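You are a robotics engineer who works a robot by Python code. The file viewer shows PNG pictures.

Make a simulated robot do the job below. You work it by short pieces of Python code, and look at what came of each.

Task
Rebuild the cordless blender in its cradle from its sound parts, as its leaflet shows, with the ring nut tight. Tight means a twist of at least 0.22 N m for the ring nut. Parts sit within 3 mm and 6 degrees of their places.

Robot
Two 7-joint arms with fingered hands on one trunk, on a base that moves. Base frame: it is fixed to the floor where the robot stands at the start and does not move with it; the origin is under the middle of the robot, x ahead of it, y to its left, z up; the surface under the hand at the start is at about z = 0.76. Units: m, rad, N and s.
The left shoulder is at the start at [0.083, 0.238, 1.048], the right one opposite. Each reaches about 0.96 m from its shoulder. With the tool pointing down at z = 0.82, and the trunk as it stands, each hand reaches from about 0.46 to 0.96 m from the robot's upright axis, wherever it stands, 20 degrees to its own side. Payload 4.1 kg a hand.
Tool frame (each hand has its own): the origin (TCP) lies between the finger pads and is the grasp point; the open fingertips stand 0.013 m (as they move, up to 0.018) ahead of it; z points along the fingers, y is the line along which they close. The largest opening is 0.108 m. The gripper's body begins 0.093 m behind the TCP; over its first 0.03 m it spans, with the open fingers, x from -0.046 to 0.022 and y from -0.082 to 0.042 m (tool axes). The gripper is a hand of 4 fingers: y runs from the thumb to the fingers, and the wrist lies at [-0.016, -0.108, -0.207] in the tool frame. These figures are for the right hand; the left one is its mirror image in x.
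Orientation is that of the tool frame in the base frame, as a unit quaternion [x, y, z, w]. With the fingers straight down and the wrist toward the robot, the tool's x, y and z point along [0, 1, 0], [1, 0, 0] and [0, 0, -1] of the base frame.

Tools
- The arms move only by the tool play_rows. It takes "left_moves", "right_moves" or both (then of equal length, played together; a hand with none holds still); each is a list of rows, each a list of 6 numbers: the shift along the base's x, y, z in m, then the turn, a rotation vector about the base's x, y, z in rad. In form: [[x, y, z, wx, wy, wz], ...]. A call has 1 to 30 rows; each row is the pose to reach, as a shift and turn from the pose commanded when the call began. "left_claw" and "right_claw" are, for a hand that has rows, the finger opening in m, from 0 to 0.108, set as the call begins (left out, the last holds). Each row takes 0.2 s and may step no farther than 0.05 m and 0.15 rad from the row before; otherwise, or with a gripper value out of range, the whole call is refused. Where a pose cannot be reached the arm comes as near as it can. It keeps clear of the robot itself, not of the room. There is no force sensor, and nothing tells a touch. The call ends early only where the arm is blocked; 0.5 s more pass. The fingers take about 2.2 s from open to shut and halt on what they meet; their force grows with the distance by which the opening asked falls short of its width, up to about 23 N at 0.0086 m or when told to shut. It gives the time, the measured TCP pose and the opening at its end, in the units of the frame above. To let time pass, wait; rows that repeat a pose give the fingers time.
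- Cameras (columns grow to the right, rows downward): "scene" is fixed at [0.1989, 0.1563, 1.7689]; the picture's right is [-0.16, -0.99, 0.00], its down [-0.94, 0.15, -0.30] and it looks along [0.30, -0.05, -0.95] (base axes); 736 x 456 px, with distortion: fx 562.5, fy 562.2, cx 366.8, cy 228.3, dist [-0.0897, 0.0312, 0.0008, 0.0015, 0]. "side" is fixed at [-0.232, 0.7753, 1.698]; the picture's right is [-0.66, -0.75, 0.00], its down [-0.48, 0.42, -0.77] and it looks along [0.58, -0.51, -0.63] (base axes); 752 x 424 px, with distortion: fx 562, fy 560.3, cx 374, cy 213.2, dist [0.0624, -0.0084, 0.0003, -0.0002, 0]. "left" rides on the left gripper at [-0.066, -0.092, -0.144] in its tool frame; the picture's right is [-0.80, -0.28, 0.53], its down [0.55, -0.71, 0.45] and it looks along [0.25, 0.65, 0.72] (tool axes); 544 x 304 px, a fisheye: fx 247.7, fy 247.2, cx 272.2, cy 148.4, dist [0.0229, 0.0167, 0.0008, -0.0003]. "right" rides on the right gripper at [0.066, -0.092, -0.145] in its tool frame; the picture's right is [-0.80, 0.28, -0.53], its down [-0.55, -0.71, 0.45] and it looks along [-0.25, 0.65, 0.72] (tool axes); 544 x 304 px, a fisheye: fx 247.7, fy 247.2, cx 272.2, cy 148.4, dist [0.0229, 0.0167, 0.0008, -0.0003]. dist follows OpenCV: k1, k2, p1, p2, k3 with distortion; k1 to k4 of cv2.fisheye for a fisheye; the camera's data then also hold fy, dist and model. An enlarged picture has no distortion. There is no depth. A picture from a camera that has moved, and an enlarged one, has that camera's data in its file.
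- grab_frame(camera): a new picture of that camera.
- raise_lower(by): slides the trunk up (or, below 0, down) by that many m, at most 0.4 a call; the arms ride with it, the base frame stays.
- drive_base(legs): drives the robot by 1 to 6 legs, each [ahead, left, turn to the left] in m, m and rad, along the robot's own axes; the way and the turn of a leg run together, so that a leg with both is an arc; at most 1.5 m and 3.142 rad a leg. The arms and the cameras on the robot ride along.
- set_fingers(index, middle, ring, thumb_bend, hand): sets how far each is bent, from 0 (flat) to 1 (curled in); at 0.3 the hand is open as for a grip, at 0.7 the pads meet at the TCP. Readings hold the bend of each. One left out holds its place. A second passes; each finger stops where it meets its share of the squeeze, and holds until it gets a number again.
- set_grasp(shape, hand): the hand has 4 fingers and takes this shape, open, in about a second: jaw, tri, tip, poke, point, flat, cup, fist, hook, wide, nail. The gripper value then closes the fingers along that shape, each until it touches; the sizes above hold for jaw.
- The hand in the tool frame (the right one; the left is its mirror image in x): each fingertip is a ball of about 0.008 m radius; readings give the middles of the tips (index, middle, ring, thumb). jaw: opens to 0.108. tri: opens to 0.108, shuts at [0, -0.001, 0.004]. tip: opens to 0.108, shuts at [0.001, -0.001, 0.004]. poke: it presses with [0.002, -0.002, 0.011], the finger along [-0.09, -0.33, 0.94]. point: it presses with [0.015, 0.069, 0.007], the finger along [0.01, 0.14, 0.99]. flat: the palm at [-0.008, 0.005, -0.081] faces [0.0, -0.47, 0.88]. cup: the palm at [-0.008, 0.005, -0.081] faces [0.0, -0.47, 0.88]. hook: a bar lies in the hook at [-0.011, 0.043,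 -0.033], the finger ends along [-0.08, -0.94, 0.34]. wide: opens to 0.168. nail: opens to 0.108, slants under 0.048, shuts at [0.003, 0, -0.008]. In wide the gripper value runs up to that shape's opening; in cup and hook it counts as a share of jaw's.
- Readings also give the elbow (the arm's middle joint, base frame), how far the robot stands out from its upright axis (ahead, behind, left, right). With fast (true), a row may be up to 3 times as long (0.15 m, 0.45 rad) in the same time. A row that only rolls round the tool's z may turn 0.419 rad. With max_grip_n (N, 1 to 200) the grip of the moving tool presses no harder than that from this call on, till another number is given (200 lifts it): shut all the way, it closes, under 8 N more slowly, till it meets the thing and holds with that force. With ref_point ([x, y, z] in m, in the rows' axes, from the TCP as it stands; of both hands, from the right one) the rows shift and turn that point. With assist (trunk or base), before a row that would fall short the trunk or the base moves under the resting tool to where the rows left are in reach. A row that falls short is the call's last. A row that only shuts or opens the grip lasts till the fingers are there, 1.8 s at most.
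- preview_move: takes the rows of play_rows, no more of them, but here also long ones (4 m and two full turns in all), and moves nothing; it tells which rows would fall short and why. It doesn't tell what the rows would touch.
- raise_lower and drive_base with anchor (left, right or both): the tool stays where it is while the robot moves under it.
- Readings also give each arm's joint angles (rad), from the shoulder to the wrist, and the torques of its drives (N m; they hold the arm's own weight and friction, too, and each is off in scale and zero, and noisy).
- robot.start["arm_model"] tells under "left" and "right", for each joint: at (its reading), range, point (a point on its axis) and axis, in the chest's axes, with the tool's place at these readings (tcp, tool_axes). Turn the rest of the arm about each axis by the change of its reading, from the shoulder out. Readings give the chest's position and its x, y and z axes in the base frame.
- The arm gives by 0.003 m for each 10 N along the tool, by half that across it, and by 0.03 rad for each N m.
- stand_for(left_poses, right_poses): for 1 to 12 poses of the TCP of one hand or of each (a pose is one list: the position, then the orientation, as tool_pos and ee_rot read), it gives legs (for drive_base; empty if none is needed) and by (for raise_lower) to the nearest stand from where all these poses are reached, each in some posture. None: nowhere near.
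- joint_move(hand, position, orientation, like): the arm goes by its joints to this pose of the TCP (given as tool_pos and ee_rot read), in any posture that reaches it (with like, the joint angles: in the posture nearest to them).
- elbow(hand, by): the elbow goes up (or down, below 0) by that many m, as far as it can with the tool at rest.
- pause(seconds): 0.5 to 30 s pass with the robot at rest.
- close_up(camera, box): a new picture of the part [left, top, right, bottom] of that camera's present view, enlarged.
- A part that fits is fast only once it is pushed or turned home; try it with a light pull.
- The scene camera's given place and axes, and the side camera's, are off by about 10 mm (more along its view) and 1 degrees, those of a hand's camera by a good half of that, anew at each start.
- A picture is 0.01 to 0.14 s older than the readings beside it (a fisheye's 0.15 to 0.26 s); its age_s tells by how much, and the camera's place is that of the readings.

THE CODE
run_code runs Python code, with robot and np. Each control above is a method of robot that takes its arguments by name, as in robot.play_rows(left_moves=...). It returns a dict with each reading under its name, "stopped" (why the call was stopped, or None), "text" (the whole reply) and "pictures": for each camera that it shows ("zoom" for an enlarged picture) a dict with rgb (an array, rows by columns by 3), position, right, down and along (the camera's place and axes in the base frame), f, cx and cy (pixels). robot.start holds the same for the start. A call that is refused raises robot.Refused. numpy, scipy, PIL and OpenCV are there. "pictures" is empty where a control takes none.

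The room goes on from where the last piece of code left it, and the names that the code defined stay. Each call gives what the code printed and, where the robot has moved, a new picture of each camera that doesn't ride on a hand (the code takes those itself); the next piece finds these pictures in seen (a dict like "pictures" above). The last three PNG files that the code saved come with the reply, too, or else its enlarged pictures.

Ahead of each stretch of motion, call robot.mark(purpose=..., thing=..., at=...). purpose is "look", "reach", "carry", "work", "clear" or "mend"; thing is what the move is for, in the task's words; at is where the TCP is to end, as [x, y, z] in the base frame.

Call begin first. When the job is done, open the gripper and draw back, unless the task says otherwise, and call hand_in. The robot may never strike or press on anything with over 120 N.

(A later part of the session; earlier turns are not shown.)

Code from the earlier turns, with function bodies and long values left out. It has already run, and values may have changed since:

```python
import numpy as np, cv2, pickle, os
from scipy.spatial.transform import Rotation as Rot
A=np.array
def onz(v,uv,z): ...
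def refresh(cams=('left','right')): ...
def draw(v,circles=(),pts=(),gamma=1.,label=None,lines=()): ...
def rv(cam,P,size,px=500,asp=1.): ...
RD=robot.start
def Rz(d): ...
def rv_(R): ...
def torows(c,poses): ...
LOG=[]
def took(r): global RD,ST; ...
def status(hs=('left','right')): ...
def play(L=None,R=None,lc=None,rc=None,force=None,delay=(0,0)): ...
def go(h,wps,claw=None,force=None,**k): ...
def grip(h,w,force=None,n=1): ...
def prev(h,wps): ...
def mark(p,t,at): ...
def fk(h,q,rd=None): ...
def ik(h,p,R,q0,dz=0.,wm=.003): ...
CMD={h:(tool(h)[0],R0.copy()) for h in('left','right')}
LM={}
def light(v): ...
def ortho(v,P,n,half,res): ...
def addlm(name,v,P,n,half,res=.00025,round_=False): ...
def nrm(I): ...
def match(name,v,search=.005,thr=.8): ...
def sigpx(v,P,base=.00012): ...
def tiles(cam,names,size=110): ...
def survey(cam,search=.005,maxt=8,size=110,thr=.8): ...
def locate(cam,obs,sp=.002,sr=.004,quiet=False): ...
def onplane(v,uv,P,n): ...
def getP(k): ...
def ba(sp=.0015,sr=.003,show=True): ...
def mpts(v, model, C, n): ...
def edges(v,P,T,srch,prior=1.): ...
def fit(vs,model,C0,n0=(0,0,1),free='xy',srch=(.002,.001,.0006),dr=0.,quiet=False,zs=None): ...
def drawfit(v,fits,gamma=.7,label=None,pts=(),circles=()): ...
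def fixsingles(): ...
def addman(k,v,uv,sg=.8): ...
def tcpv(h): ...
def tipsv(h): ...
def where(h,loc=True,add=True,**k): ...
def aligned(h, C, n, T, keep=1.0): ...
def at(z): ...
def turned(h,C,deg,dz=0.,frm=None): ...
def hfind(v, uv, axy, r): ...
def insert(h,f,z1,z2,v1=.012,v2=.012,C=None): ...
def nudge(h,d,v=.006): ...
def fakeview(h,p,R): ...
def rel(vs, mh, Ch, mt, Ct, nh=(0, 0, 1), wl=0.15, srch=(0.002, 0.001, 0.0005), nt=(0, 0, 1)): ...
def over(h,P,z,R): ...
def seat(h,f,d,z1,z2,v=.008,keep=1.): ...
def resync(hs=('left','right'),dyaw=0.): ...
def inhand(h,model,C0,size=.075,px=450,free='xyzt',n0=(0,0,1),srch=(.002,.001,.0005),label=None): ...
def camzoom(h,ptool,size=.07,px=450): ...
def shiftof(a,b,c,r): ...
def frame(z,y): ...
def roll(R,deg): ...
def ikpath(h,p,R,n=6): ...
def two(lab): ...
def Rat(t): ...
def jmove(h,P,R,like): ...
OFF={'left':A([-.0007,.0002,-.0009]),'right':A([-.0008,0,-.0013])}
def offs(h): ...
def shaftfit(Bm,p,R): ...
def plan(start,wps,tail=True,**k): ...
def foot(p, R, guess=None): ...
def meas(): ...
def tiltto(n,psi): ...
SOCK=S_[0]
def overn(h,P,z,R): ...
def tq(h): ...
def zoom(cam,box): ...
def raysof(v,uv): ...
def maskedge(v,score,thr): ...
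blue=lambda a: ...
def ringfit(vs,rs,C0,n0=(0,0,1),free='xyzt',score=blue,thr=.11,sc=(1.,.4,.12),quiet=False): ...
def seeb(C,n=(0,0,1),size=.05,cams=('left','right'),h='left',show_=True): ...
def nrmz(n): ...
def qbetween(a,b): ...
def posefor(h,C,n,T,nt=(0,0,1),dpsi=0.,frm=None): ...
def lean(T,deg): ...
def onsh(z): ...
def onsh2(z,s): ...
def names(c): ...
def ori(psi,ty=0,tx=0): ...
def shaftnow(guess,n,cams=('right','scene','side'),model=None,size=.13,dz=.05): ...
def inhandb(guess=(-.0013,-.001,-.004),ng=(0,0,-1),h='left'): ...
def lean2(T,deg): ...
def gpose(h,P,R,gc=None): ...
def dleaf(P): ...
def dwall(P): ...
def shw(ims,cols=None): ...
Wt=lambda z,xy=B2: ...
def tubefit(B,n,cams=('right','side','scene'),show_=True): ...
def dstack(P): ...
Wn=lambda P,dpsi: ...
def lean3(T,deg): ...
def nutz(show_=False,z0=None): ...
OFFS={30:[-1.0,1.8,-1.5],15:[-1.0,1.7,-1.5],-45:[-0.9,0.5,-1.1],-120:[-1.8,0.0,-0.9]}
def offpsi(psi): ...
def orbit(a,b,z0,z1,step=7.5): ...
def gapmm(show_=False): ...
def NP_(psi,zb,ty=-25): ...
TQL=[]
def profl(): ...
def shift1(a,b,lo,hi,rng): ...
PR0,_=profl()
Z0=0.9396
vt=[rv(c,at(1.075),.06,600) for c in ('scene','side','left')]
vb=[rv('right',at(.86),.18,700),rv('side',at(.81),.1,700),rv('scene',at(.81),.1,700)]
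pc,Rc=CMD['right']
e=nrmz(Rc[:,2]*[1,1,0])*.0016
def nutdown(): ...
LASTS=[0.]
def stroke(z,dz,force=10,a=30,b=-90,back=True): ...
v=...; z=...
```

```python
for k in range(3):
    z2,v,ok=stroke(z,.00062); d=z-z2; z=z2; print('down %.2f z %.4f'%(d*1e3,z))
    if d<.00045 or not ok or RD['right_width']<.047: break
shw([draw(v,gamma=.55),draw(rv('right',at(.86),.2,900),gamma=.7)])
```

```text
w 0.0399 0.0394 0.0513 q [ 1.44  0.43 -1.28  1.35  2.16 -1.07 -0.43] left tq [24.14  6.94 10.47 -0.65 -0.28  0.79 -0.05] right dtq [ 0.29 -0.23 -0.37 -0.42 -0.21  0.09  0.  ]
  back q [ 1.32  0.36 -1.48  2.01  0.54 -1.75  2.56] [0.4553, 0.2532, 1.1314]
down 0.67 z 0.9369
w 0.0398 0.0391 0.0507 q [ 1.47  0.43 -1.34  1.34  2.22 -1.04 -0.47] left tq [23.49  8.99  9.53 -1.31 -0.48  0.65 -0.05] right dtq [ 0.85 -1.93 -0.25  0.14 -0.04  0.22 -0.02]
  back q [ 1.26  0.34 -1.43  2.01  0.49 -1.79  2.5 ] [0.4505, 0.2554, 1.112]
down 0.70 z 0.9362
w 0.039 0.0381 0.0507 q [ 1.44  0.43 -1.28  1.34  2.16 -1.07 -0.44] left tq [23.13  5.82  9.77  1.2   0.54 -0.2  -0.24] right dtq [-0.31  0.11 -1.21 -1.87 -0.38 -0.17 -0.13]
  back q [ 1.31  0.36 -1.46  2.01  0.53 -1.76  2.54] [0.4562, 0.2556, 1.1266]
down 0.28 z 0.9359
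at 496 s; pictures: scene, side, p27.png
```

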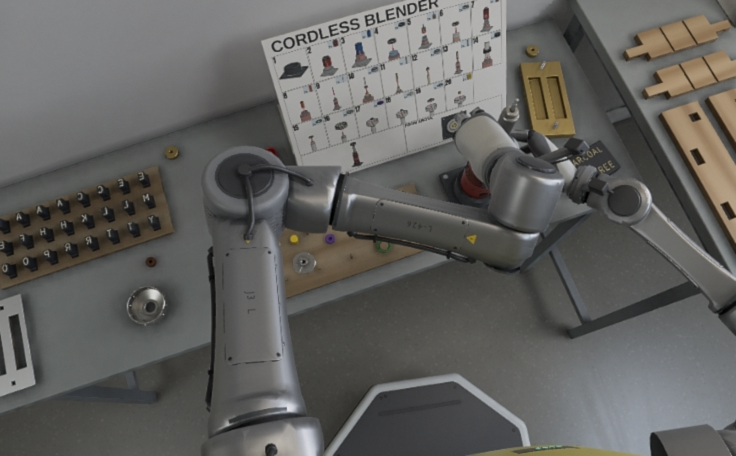

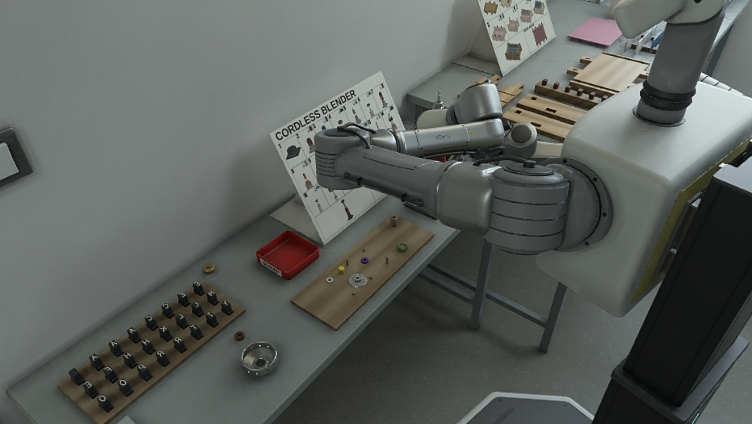

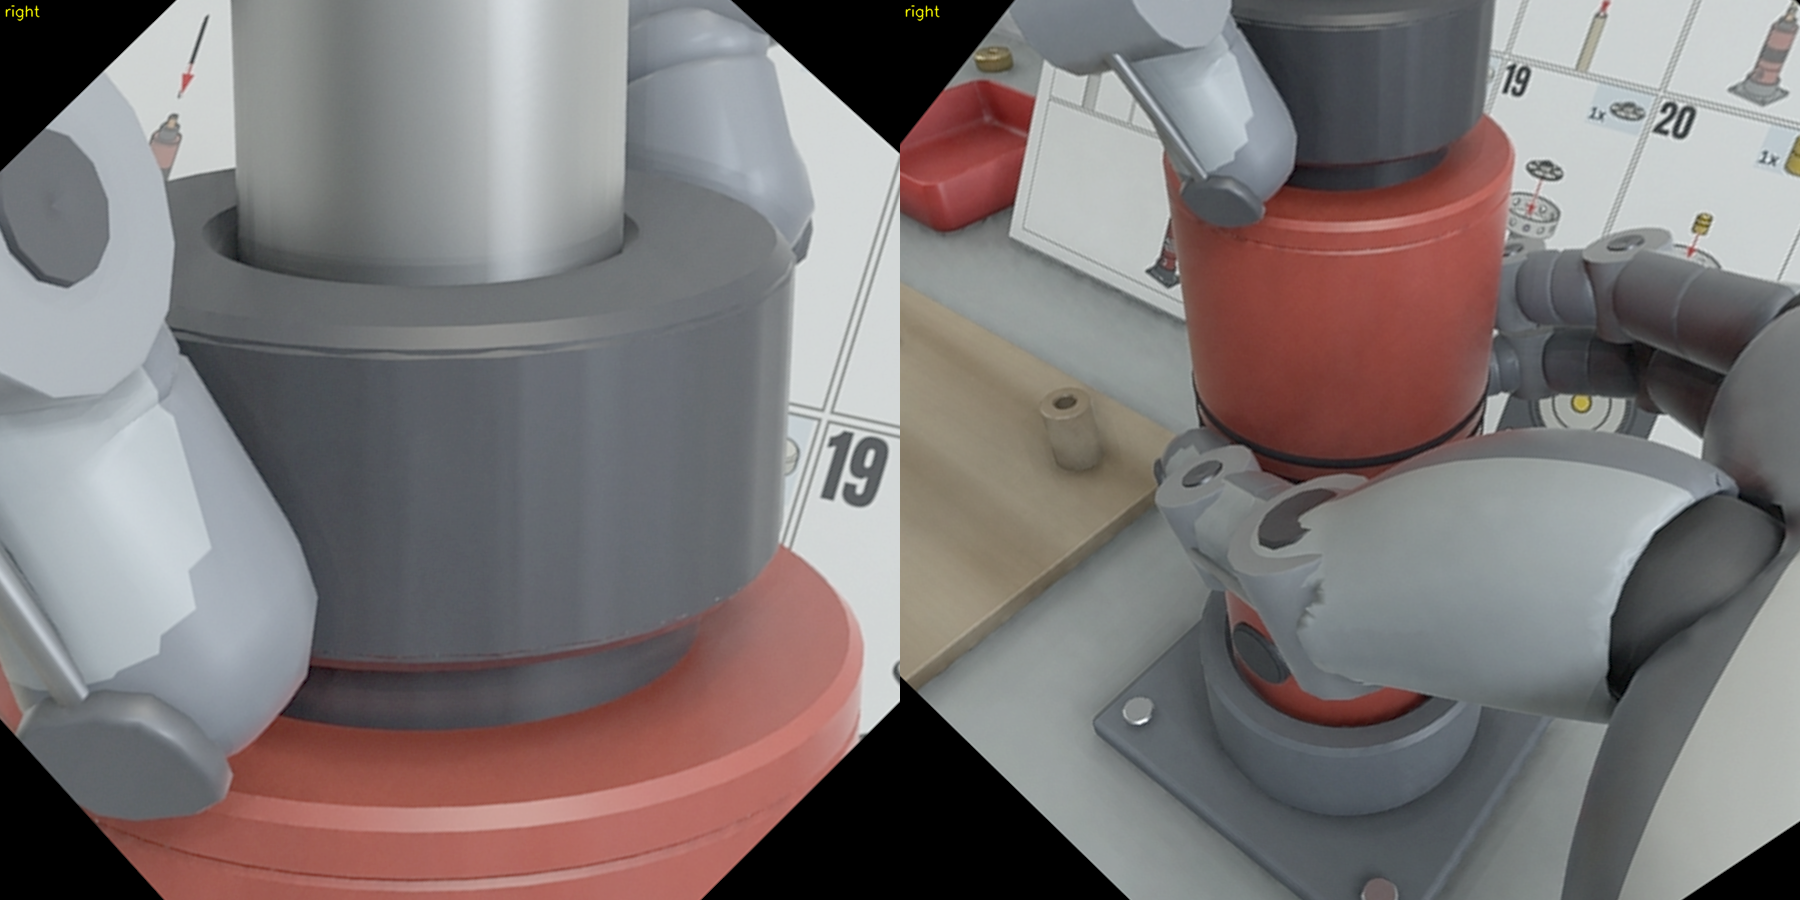

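```python
for e in LOG[-9:]:
    Rr_=Rot.from_quat(e['right_ee_rot']).as_matrix(); print(e['t'],e['left_width'],'right rot err',np.round(np.degrees(rv_(Rr_@CMD['right'][1].T)),2),np.round((A(e['right_tool_pos'])-CMD['right'][0])*1e3,1))
def rawz(h,box): return np.asarray(robot.close_up(camera=h,box=box)['pictures']['zoom']['rgb'])
def visrot(h):
    refresh([h]); p,R=where(h); return np.degrees(rv_(R@CMD[h][1].T)),(p-CMD[h][0])*1e3
play([NP_(30,z)]*6,[CMD['right']]*6,lc=0.0,rc=0.0,force=200)
print(RD['left_width'],RD['right_width'],np.round(tq('left'),2),np.round(tq('right'),2))
REF={h:visrot(h) for h in ('left','right')}
REFT={h:tq(h) for h in ('left','right')}; REFTIP={h:A(RD[h+'_fingertips']) for h in ('left','right')}
z,v=nutdown(); print(z)
VR0=rv('right',at(.90),.25,900)
shw([draw(VR0,gamma=.7),draw(rv('left',at(.96),.12,900),gamma=.7)])
```

```text
461.7 0.0399 right rot err [-0.15  0.68  0.2 ] [-0.7  1.2 -1.4]
466.0 0.0394 right rot err [0.03 0.72 0.14] [-0.6  1.2 -1.3]
471.6 0.0631 right rot err [0.03 0.72 0.14] [-0.5  1.3 -1.3]
473.7 0.0398 right rot err [0.03 0.72 0.14] [-0.5  1.3 -1.4]
478.1 0.0391 right rot err [0.08 0.76 0.07] [-0.3  1.2 -1.3]
483.9 0.0631 right rot err [-0.02  0.67  0.21] [-0.4  1.3 -1.2]
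486.1 0.039 right rot err [0.03 0.72 0.14] [-0.4  1.2 -1.3]
490.4 0.0381 right rot err [ 0.03  0.64 -0.31] [-0.6  1.2 -1.3]
495.9 0.0627 right rot err [0.03 0.72 0.14] [-0.4  1.4 -1.3]
0.0377 0.0475 [19.69  3.57  9.48  1.87 -1.41 -0.2   0.  ] [12.87  8.21  7.73  7.17  0.87 -0.36 -0.16]
locate ('left', 187) n 17 in 17 med 0.52 corr mm [-0.9  0.8 -1.2] deg [0.04 0.08 0.06] sd mm [0.21 0.16 0.16]
left vis [ 0.5688 -0.1166  0.9502] vis-cmd [-1.3  2.1 -1.9] [ 0.45 -0.07 -0.68] read-cmd [-1.3  0.9 -1.8] [ 0.42 -0.24 -0.77] w 0.0377
locate ('right', 187) n 13 in 13 med 0.41 corr mm [ 0.7 -1.7 -0.4] deg [ 0.02  0.02 -0.  ] sd mm [0.34 0.3  0.61]
right vis [ 0.5686 -0.1197  0.8752] vis-cmd [-1.5  0.7 -2.7] [-0.04  0.7   0.23] read-cmd [-1.1  1.2 -0.4] [-0.09  0.61  0.16] w 0.0475
0.93606913
at 498 s; pictures: scene, side, p28.png
```

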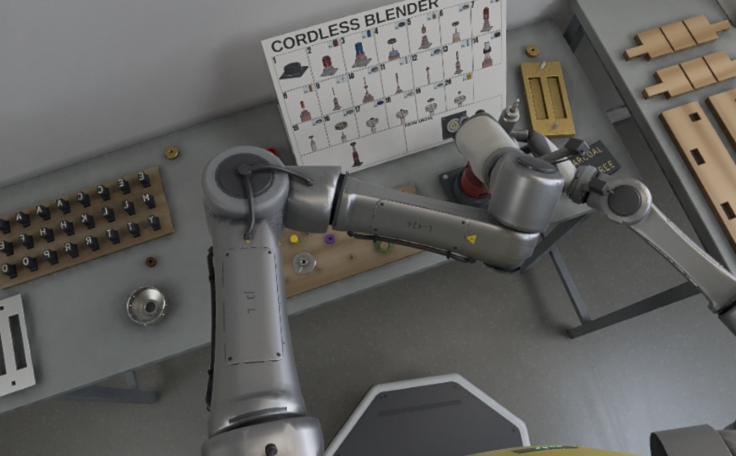

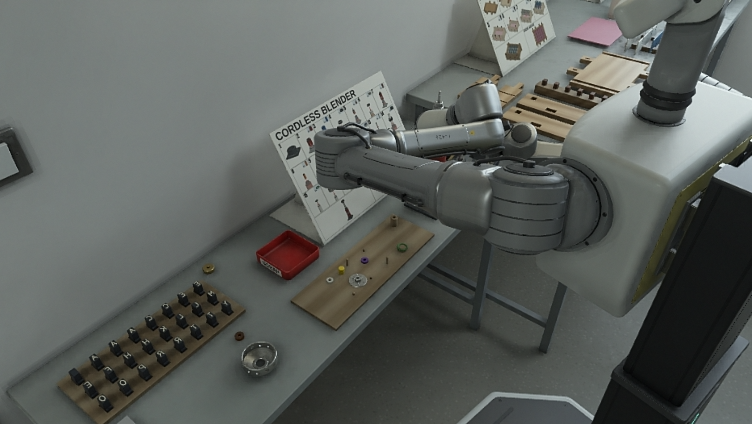

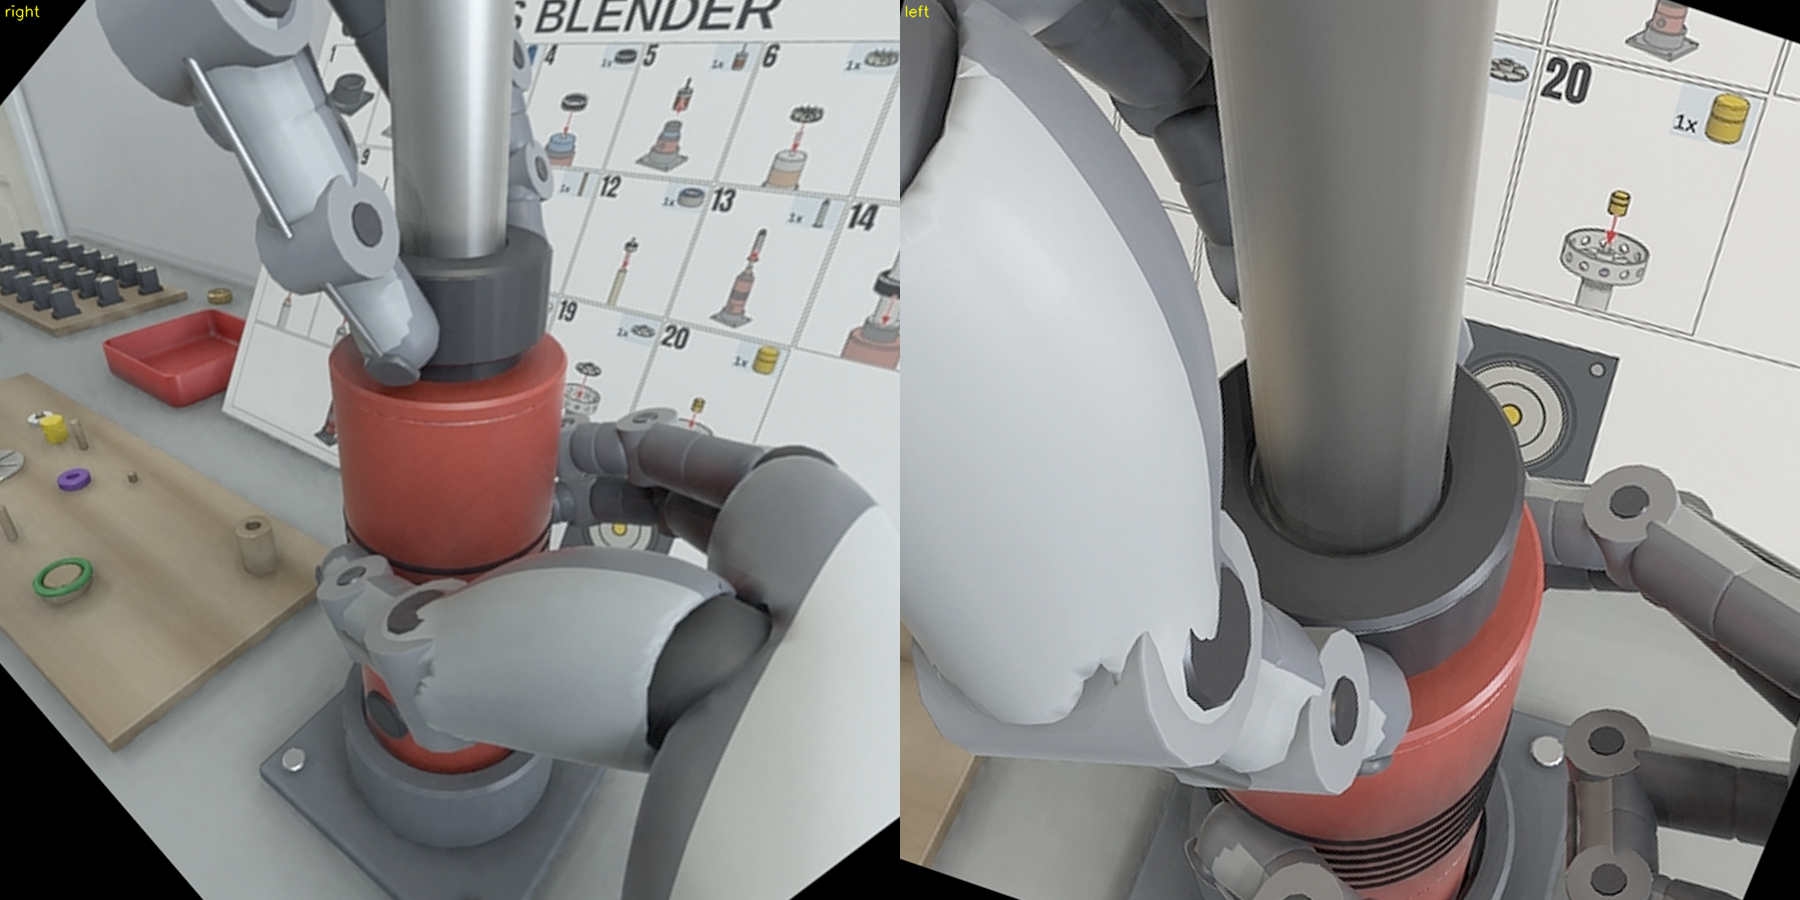

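```python
def twist():
    o={}
    for h in ('left','right'):
        r,p_=visrot(h); Rr_=Rot.from_quat(RD[h+'_ee_rot']).as_matrix()
        o[h]=r-REF[h][0]
        print(h,'d rot deg',np.round(r-REF[h][0],2),'-> Mz %.2f N m'%(np.radians((r-REF[h][0])[2])/.03),'d pos',np.round(p_-REF[h][1],1),'dtq',np.round(tq(h)-REFT[h],2),'tips d',np.round((A(RD[h+'_fingertips'])-REFTIP[h])[[0,1,3]]*1e3,1).tolist())
    return o
play(orbit(30,12,z,z,step=3))
o=twist(); z2,v=nutdown(); print(z2,RD['left_width'],RD['right_width'])
shw([draw(rv('right',at(.90),.25,900),gamma=.7),draw(v,gamma=.55)])
```

```text
locate ('left', 188) n 10 in 10 med 0.27 corr mm [-1.   1.  -0.5] deg [0.07 0.01 0.02] sd mm [0.3  0.24 0.27]
left vis [ 0.5692 -0.1163  0.9501] vis-cmd [-0.7  2.3 -2.3] [ 0.51 -0.32  0.59] read-cmd [-0.9  1.5 -2.1] [ 0.36 -0.25  0.57] w 0.0368
left d rot deg [ 0.07 -0.25  1.26] -> Mz 0.73 N m d pos [ 0.6  0.3 -0.5] dtq [ 0.76  0.1   0.33  0.1  -0.5   0.73 -0.28] tips d [[0.6, 0.3, 0.1], [0.9, -1.4, -0.2], [0.0, 0.0, 0.0]]
locate ('right', 188) n 12 in 12 med 0.31 corr mm [ 0.7 -0.1 -0.4] deg [ 0.02 -0.02  0.05] sd mm [0.35 0.35 0.62]
right vis [ 0.569  -0.1202  0.8751] vis-cmd [-1.1  0.2 -2.9] [ 0.07  0.84 -0.65] read-cmd [-0.7  0.7 -0.6] [-0.04  0.76 -0.63] w 0.0464
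right d rot deg [ 0.1   0.14 -0.88] -> Mz -0.51 N m d pos [ 0.4 -0.5 -0.2] dtq [ 0.37  1.46 -0.67  1.23 -0.33  0.41 -0.23] tips d [[2.3, -0.8, 0.6], [1.4, -0.6, 0.1], [0.0, 0.0, 0.0]]
0.93613416 0.0368 0.0464
at 501 s; pictures: scene, side, p29.png
```

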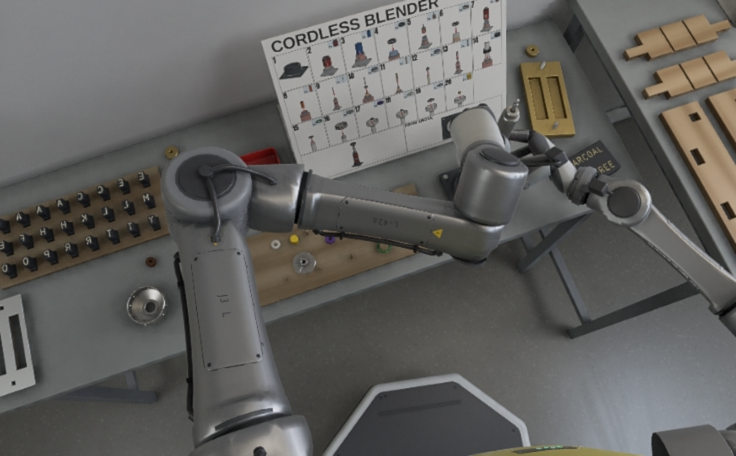

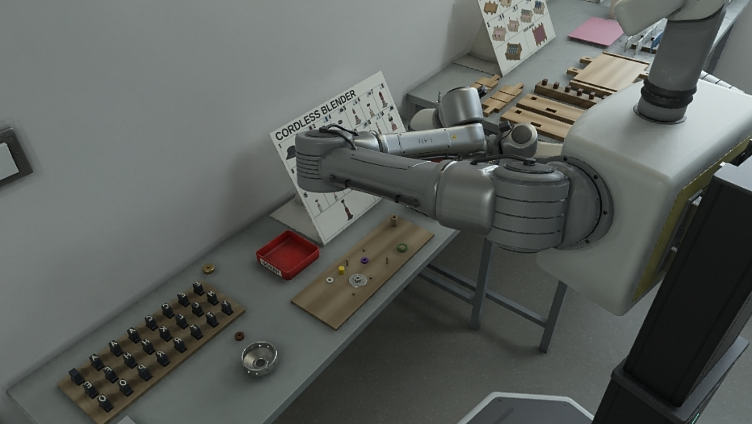

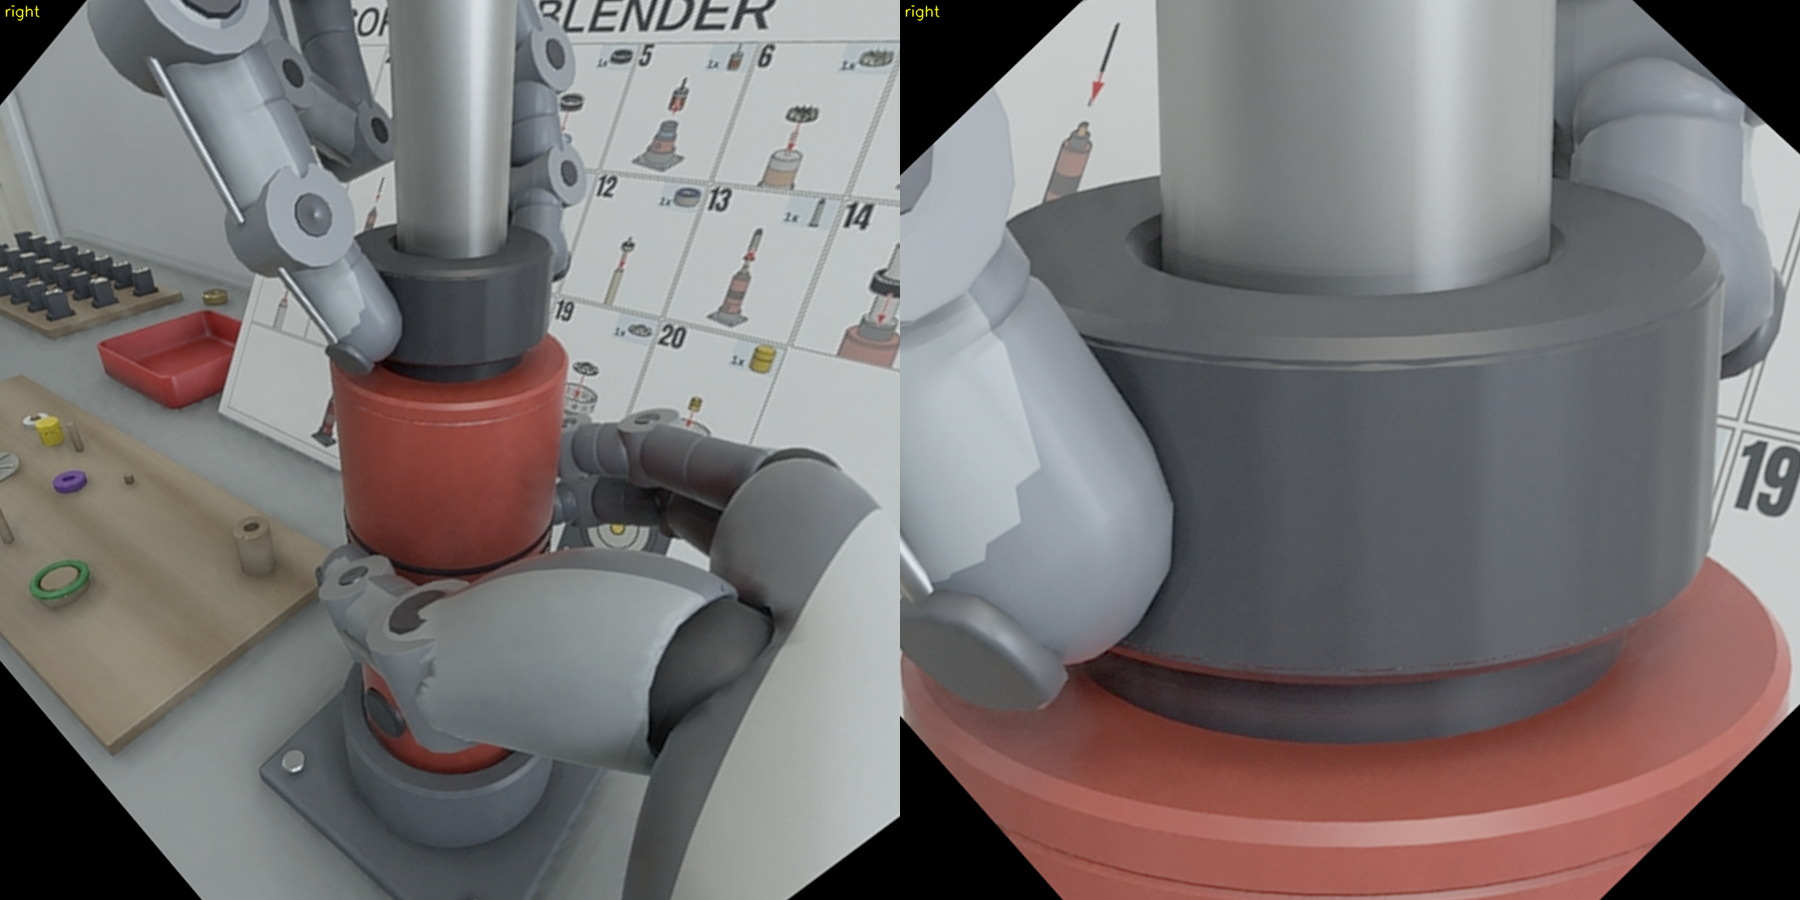

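```python
pc,Rc=CMD['left']; dx=nrmz(Rc[:,0]*[1,1,0])
wl=[(pc+dx*.045+[0,0,.012],Rc),(A([0.525,0.0,0.975]),ori(-15,-8))]
pr_,Rr_=CMD['right']; dz_=nrmz(Rr_[:,2]*[1,1,0])
POBS=(A([0.562,-0.255,1.05]),Rr_)
wr=[(pr_-dz_*.07+[0,0,.015],Rr_),(pr_-dz_*.11+[0,0,.07],Rr_),POBS]
prev('left',wl); prev('right',wr)
mark('clear','ring nut',wl[-1][0])
Ll=[CMD['left']]*4+plan(CMD['left'],wl,v=.02,blend=.025); Lr=[CMD['right']]*7+plan(CMD['right'],wr,v=.028,blend=.03)
play(Ll,Lr,lc=0.064,rc=0.075)
status()
refresh(['left','right','scene','side']); where('right')
vs=[rv('right',at(.96),.16,700),rv('scene',at(.93),.3,700),rv('side',at(.93),.3,700)]
shw([draw(v,gamma=.7) for v in vs])
```

```text
every row is in reach
left fingertips at the last pose, as now bent (base frame): [[0.546, -0.015, 0.972], [0.551, 0.003, 0.969], [0.53, 0.037, 1.041], [0.495, 0.011, 0.971]]
every row is in reach
right fingertips at the last pose, as now bent (base frame): [[0.593, -0.248, 1.057], [0.593, -0.255, 1.039], [0.552, -0.329, 1.048], [0.526, -0.25, 1.046]]
left pos [ 0.5242 -0.0002  0.9759] err mm [-0.8 -0.2  0.9] rot err deg [-0.19 -0.08 -0.47] w 0.0638 q [ 1.42  0.84 -1.56  2.35  0.67 -1.24  1.78]
right pos [ 0.561  -0.2535  1.0493] err mm [-1.   1.5 -0.7] rot err deg [-0.04  0.65  0.09] w 0.0753 q [ 0.16  1.1  -0.19  1.83 -1.14  0.61 -2.7 ]
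locate ('right', 189) n 24 in 24 med 0.37 corr mm [ 0.4 -1.7 -2.7] deg [ 0.05 -0.01 -0.03] sd mm [0.44 0.24 0.52]
right vis [ 0.5607 -0.2542  1.0471] vis-cmd [-1.3  0.8 -2.9] [-0.04  0.68  0.14] read-cmd [-1.   1.5 -0.7] [-0.04  0.65  0.09] w 0.0753
at 506 s; pictures: scene, side, p30.png
```

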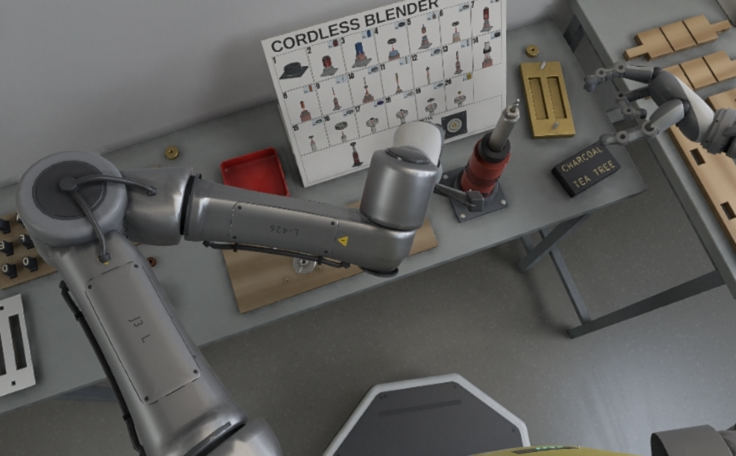

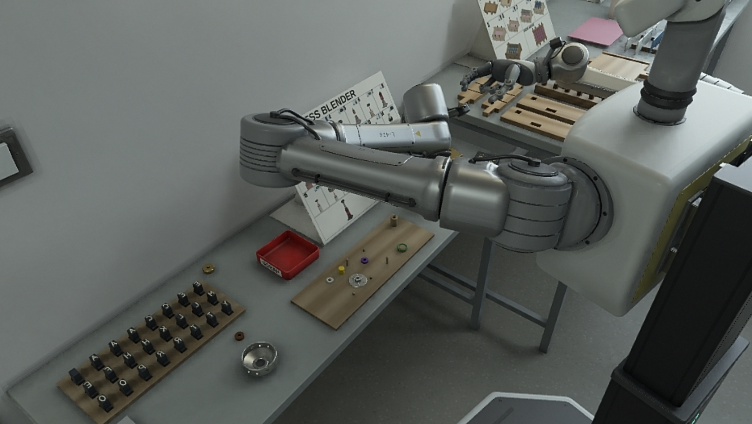

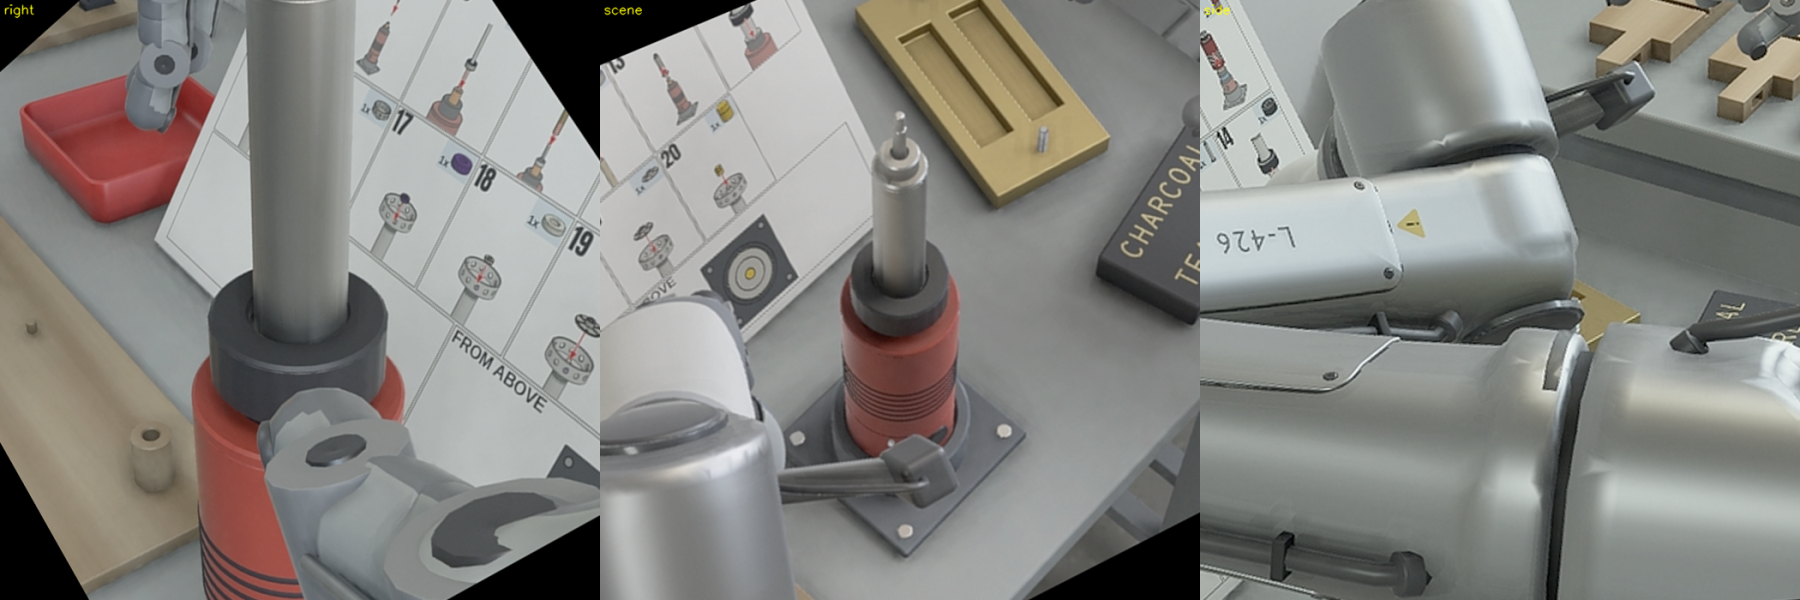

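```python
where('left')
PP={k:getP(k+'_m') for k in ('oring','seal','washer','disc','cap')}; print(PP)
ims=[]
for k in PP:
    for c in ('side','right'):
        v=rv(c,PP[k]-[0,0,.003],.055,450)
        ims.append(draw(v,gamma=.75,label=k+' '+c) if v is not None else np.zeros((450,450,3),np.uint8))
v=rv('left',PP['oring']-[0,0,.003],.055,450)
if v is not None: ims.append(draw(v,gamma=.75))
ims.append(draw(rv('side',[.49,.17,.77],.3,450),gamma=.8))
shw(ims,cols=4)
```

```text
locate ('left', 189) n 19 in 19 med 0.34 corr mm [ 0.7  0.3 -1.4] deg [ 0.06 -0.03  0.02] sd mm [0.29 0.27 0.29]
left vis [0.5237 0.0011 0.9741] vis-cmd [-1.3  1.1 -0.9] [-0.05 -0.18 -0.41] read-cmd [-0.8 -0.2  0.9] [-0.19 -0.08 -0.47] w 0.0638
{'oring': array([0.4773, 0.0691, 0.7756]), 'seal': array([0.5052, 0.1644, 0.7724]), 'washer': array([0.5091, 0.2651, 0.7698]), 'disc': array([0.4675, 0.2173, 0.7762]), 'cap': array([0.5112, 0.2293, 0.7818])}
at 506 s; pictures: p31.png
```

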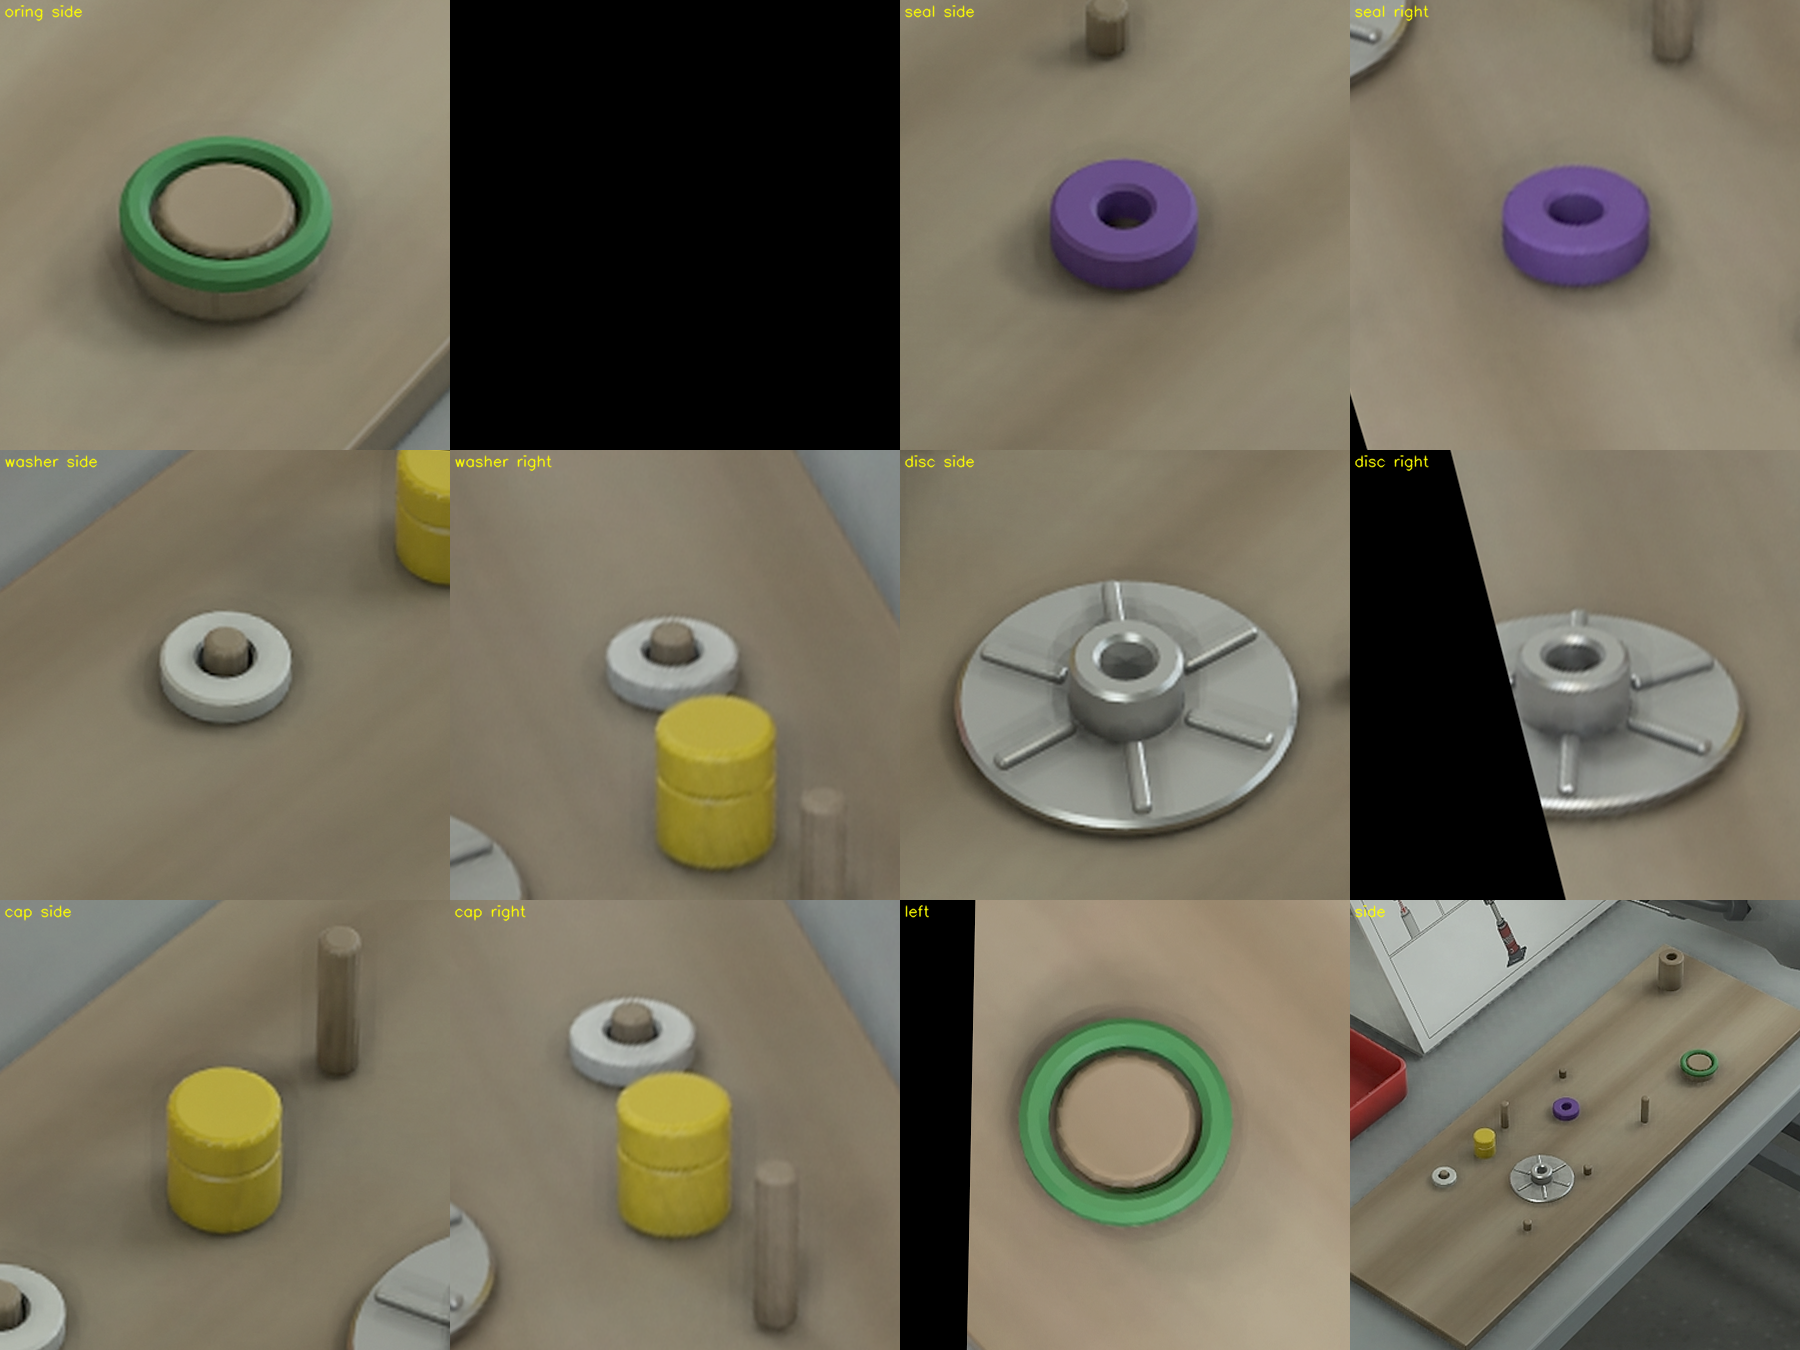

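```python
vb=rv('side',[.49,.17,.77],.3,450)
PEGS=[(onz(vb,uv,.7658),hh) for uv,hh in (((213,177),.007),((155,227),.022),((295,221),.022),((237,273),.007),((177,329),.007))]+[(SOCK*[1,1,0]+[0,0,.7658],.026)]
for P,hh in PEGS: print(P,hh)
vs=[rv(c,PP['oring']-[0,0,.003],.04,800) for c in ('left','side')]
green=lambda a:(a[...,1]-a[...,0])/(a.sum(-1)+20)
fo=fit(vs,[('c',13.0,0,'all')],PP['oring']-[0,0,.002],free='xyz',dr=.4)
fp=fit(vs[1:],[('c',12.2,0,'near'),('s',12.2,1,3)],A([fo[0][0],fo[0][1],.7658]),free='z',dr=.6)
shw([draw(v,circles=[(fo[0]+[0,0,h_*1e-3],r_*1e-3) for h_,r_ in ((0.8,13),(-.8,13),(1.9,11.9))]+[(fp[0],fp[2][0][1]*1e-3)],gamma=.7) for v in vs])
```

```text
[0.5337 0.1434 0.7658] 0.007
[0.5214 0.2043 0.7658] 0.022
[0.4653 0.129  0.7658] 0.022
[0.4535 0.1901 0.7658] 0.007
[0.4406 0.2513 0.7658] 0.007
[0.5584 0.0221 0.7658] 0.026
fit [0.4773 0.0689 0.7734] tilt deg [-0.  0.] ['left 66%', 'side 71%'] r [12.94]
fit [0.4773 0.0689 0.7682] tilt deg [ 0. -0.] ['side 80%'] r [12.19 12.36]
at 506 s; pictures: p32.png
```

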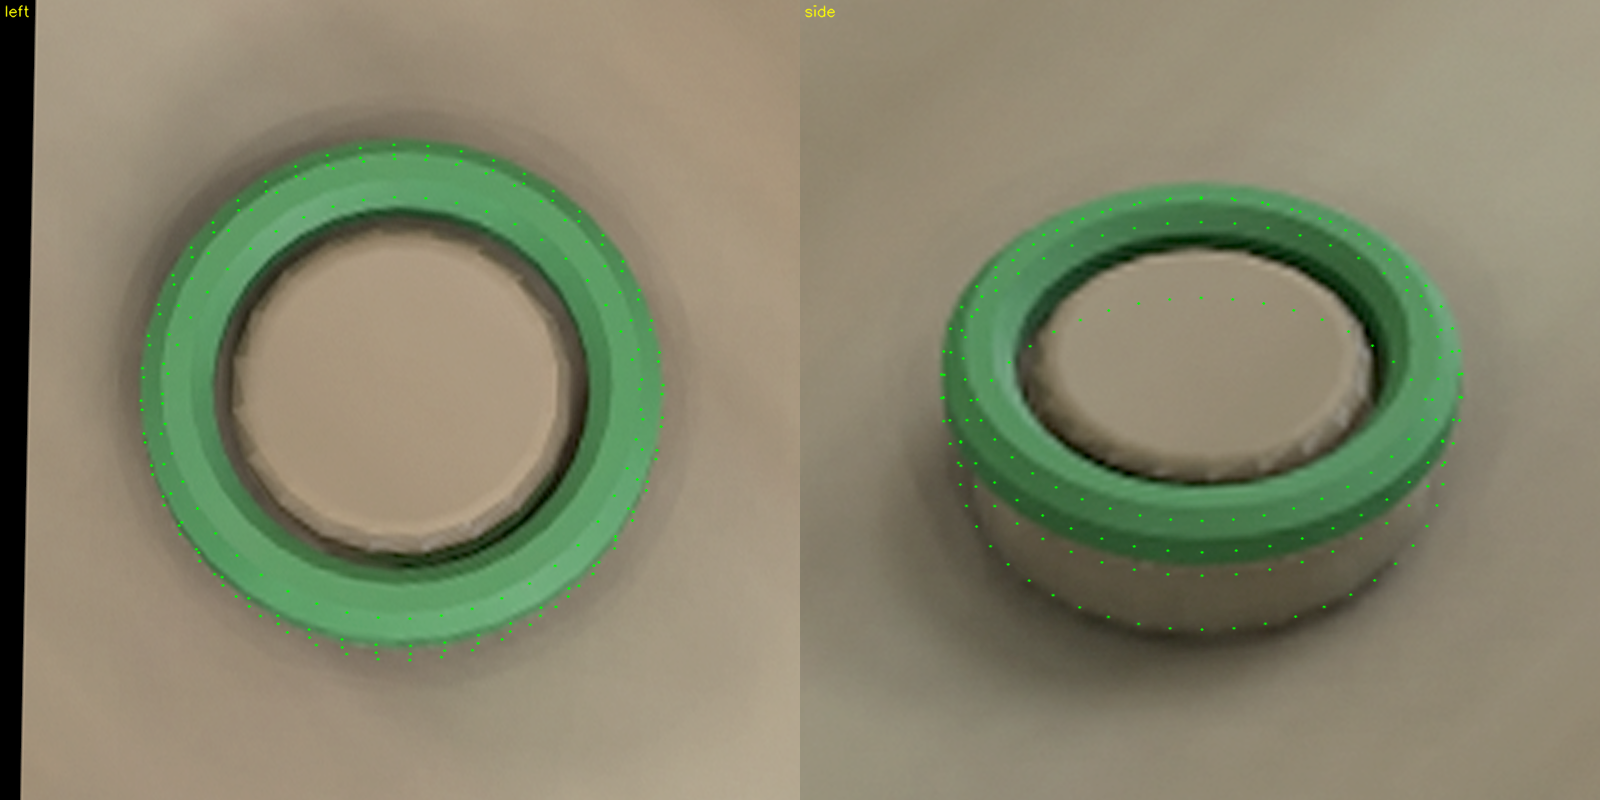

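```python
OR=A([0.4773,0.0690,0.7743]); OFF['left']=A([-.0009,.0006,-.001])
Ro=ori(-45,0,-3)
hov=gpose('left',OR+[0,0,.017],Ro,gc=[-.0011,-.0006,0])
mark('reach','O-ring',hov[0]-[0,0,.019])
took(robot.set_grasp(shape='nail',hand='left'))
wl=[(hov[0]+[0,0,.07],Ro),hov]
go('left',wl,claw=0.034,force=5,v=.028)
refresh(['left','right','scene','side']); p,R=where('left')
vs=[rv(c,OR+[0,0,.005],.07,700) for c in ('left','side')]
mor=[('c',12.95,0.7,'far'),('c',12.95,-.7,'near'),('c',9.4,0.6,'near')]
f=fit(vs[:1],mor,OR,free='xy'); print('ring in tool',np.round((f[0]-p)@R*1e3,1),np.round(A(RD['left_fingertips'])*1e3,1).tolist())
shw([drawfit(v,[f],gamma=.7) for v in vs])
```

```text
locate ('left', 191) n 17 in 17 med 0.39 corr mm [-0.1  0.1  0.1] deg [0.08 0.02 0.05] sd mm [0.28 0.58 0.44]
left vis [0.478  0.0699 0.7913] vis-cmd [-1.4  1.2 -1.1] [-0.07 -0.14 -0.29] read-cmd [-0.4  1.6 -1.6] [-0.04 -0.15 -0.33] w 0.0348
fit [0.4773 0.069  0.7743] tilt deg [-0.  0.] ['left 79%'] 
ring in tool [-1.2 -0.8 16.9] [[-0.7, 23.8, -8.1], [9.1, -4.2, -51.2], [26.7, -8.2, -60.1], [1.3, -24.8, -9.2]]
at 510 s; pictures: scene, side, p33.png
```

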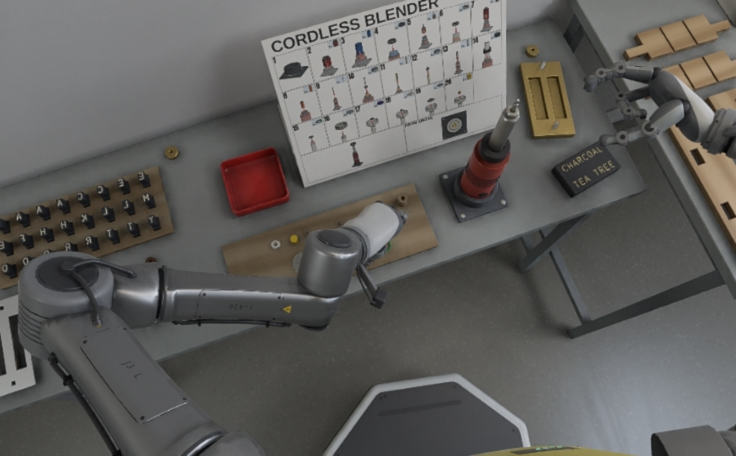

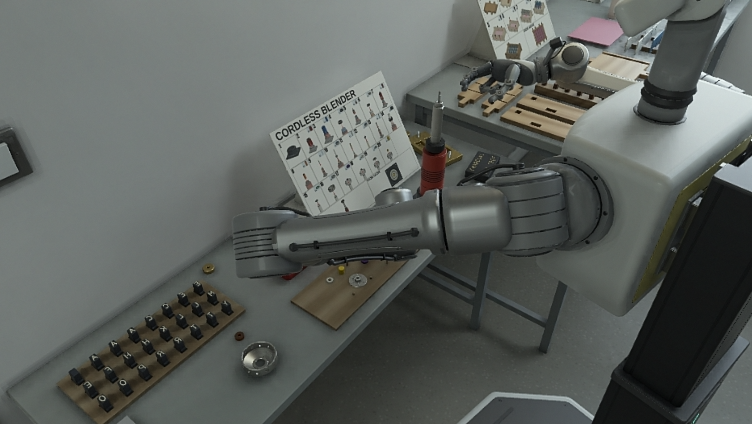

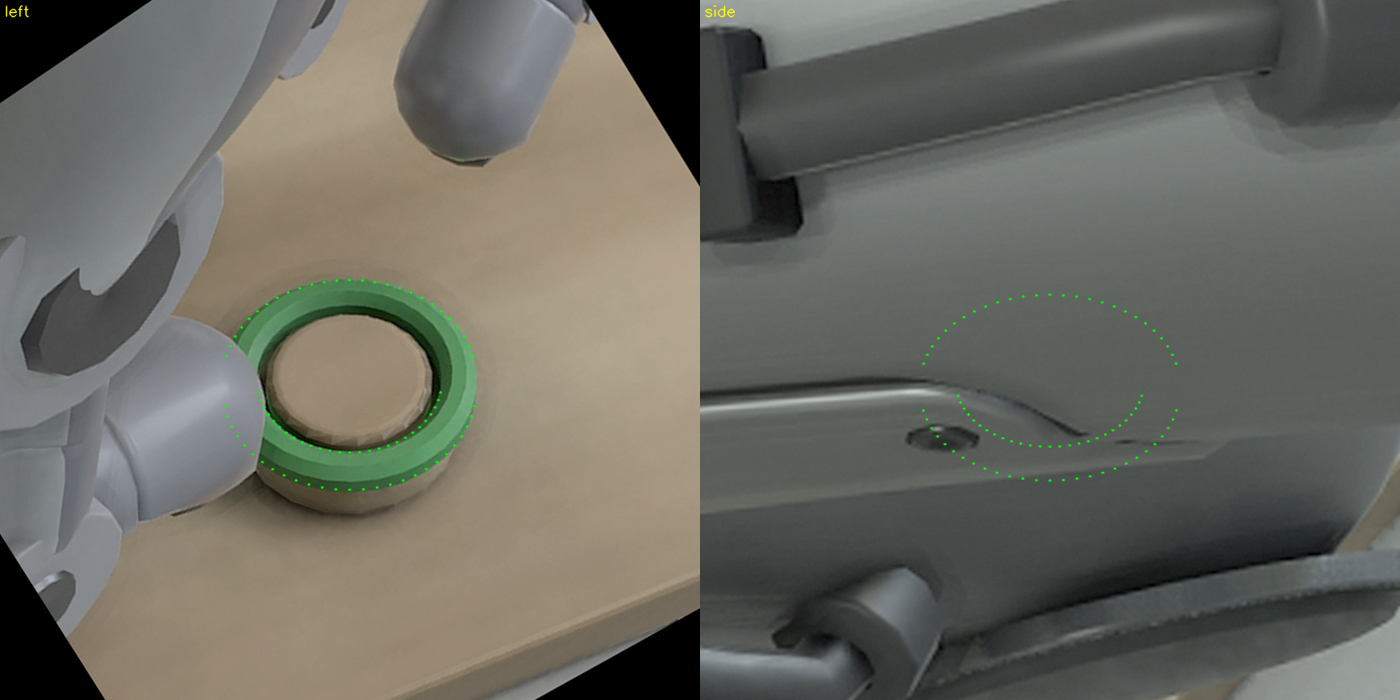

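```python
dd=R@((f[0]-p)@R-A([-.0009,-.0006,-.0024])); pc,Rc=CMD['left']
go('left',[(pc+dd*[1,1,.5],Rc),(pc+dd,Rc)],v=.01,blend=.004)
grip('left',0.0,force=4,n=6)
za=camzoom('left',[0,0,-.003],.06,600); print(RD['left_width'],np.round(A(RD['left_fingertips'])*1e3,1).tolist())
mark('carry','O-ring',at(1.056))
nudge('left',[0,0,.014],v=.004)
LM['oring']['on']=False
zb=camzoom('left',[0,0,-.003],.06,600); print(RD['left_width'],np.round(A(RD['left_fingertips'])*1e3,1).tolist())
shw([draw(za,gamma=.7),draw(zb,gamma=.7)])
```

```text
0.0199 [[-2.3, 18.5, -8.0], [8.2, -3.6, -60.3], [26.8, -6.2, -66.4], [-1.0, -18.9, -8.5]]
0.0188 [[-2.3, 16.7, -8.3], [8.2, -3.6, -60.3], [26.8, -6.2, -66.4], [-0.7, -17.1, -9.1]]
at 515 s; pictures: scene, side, p34.png
```

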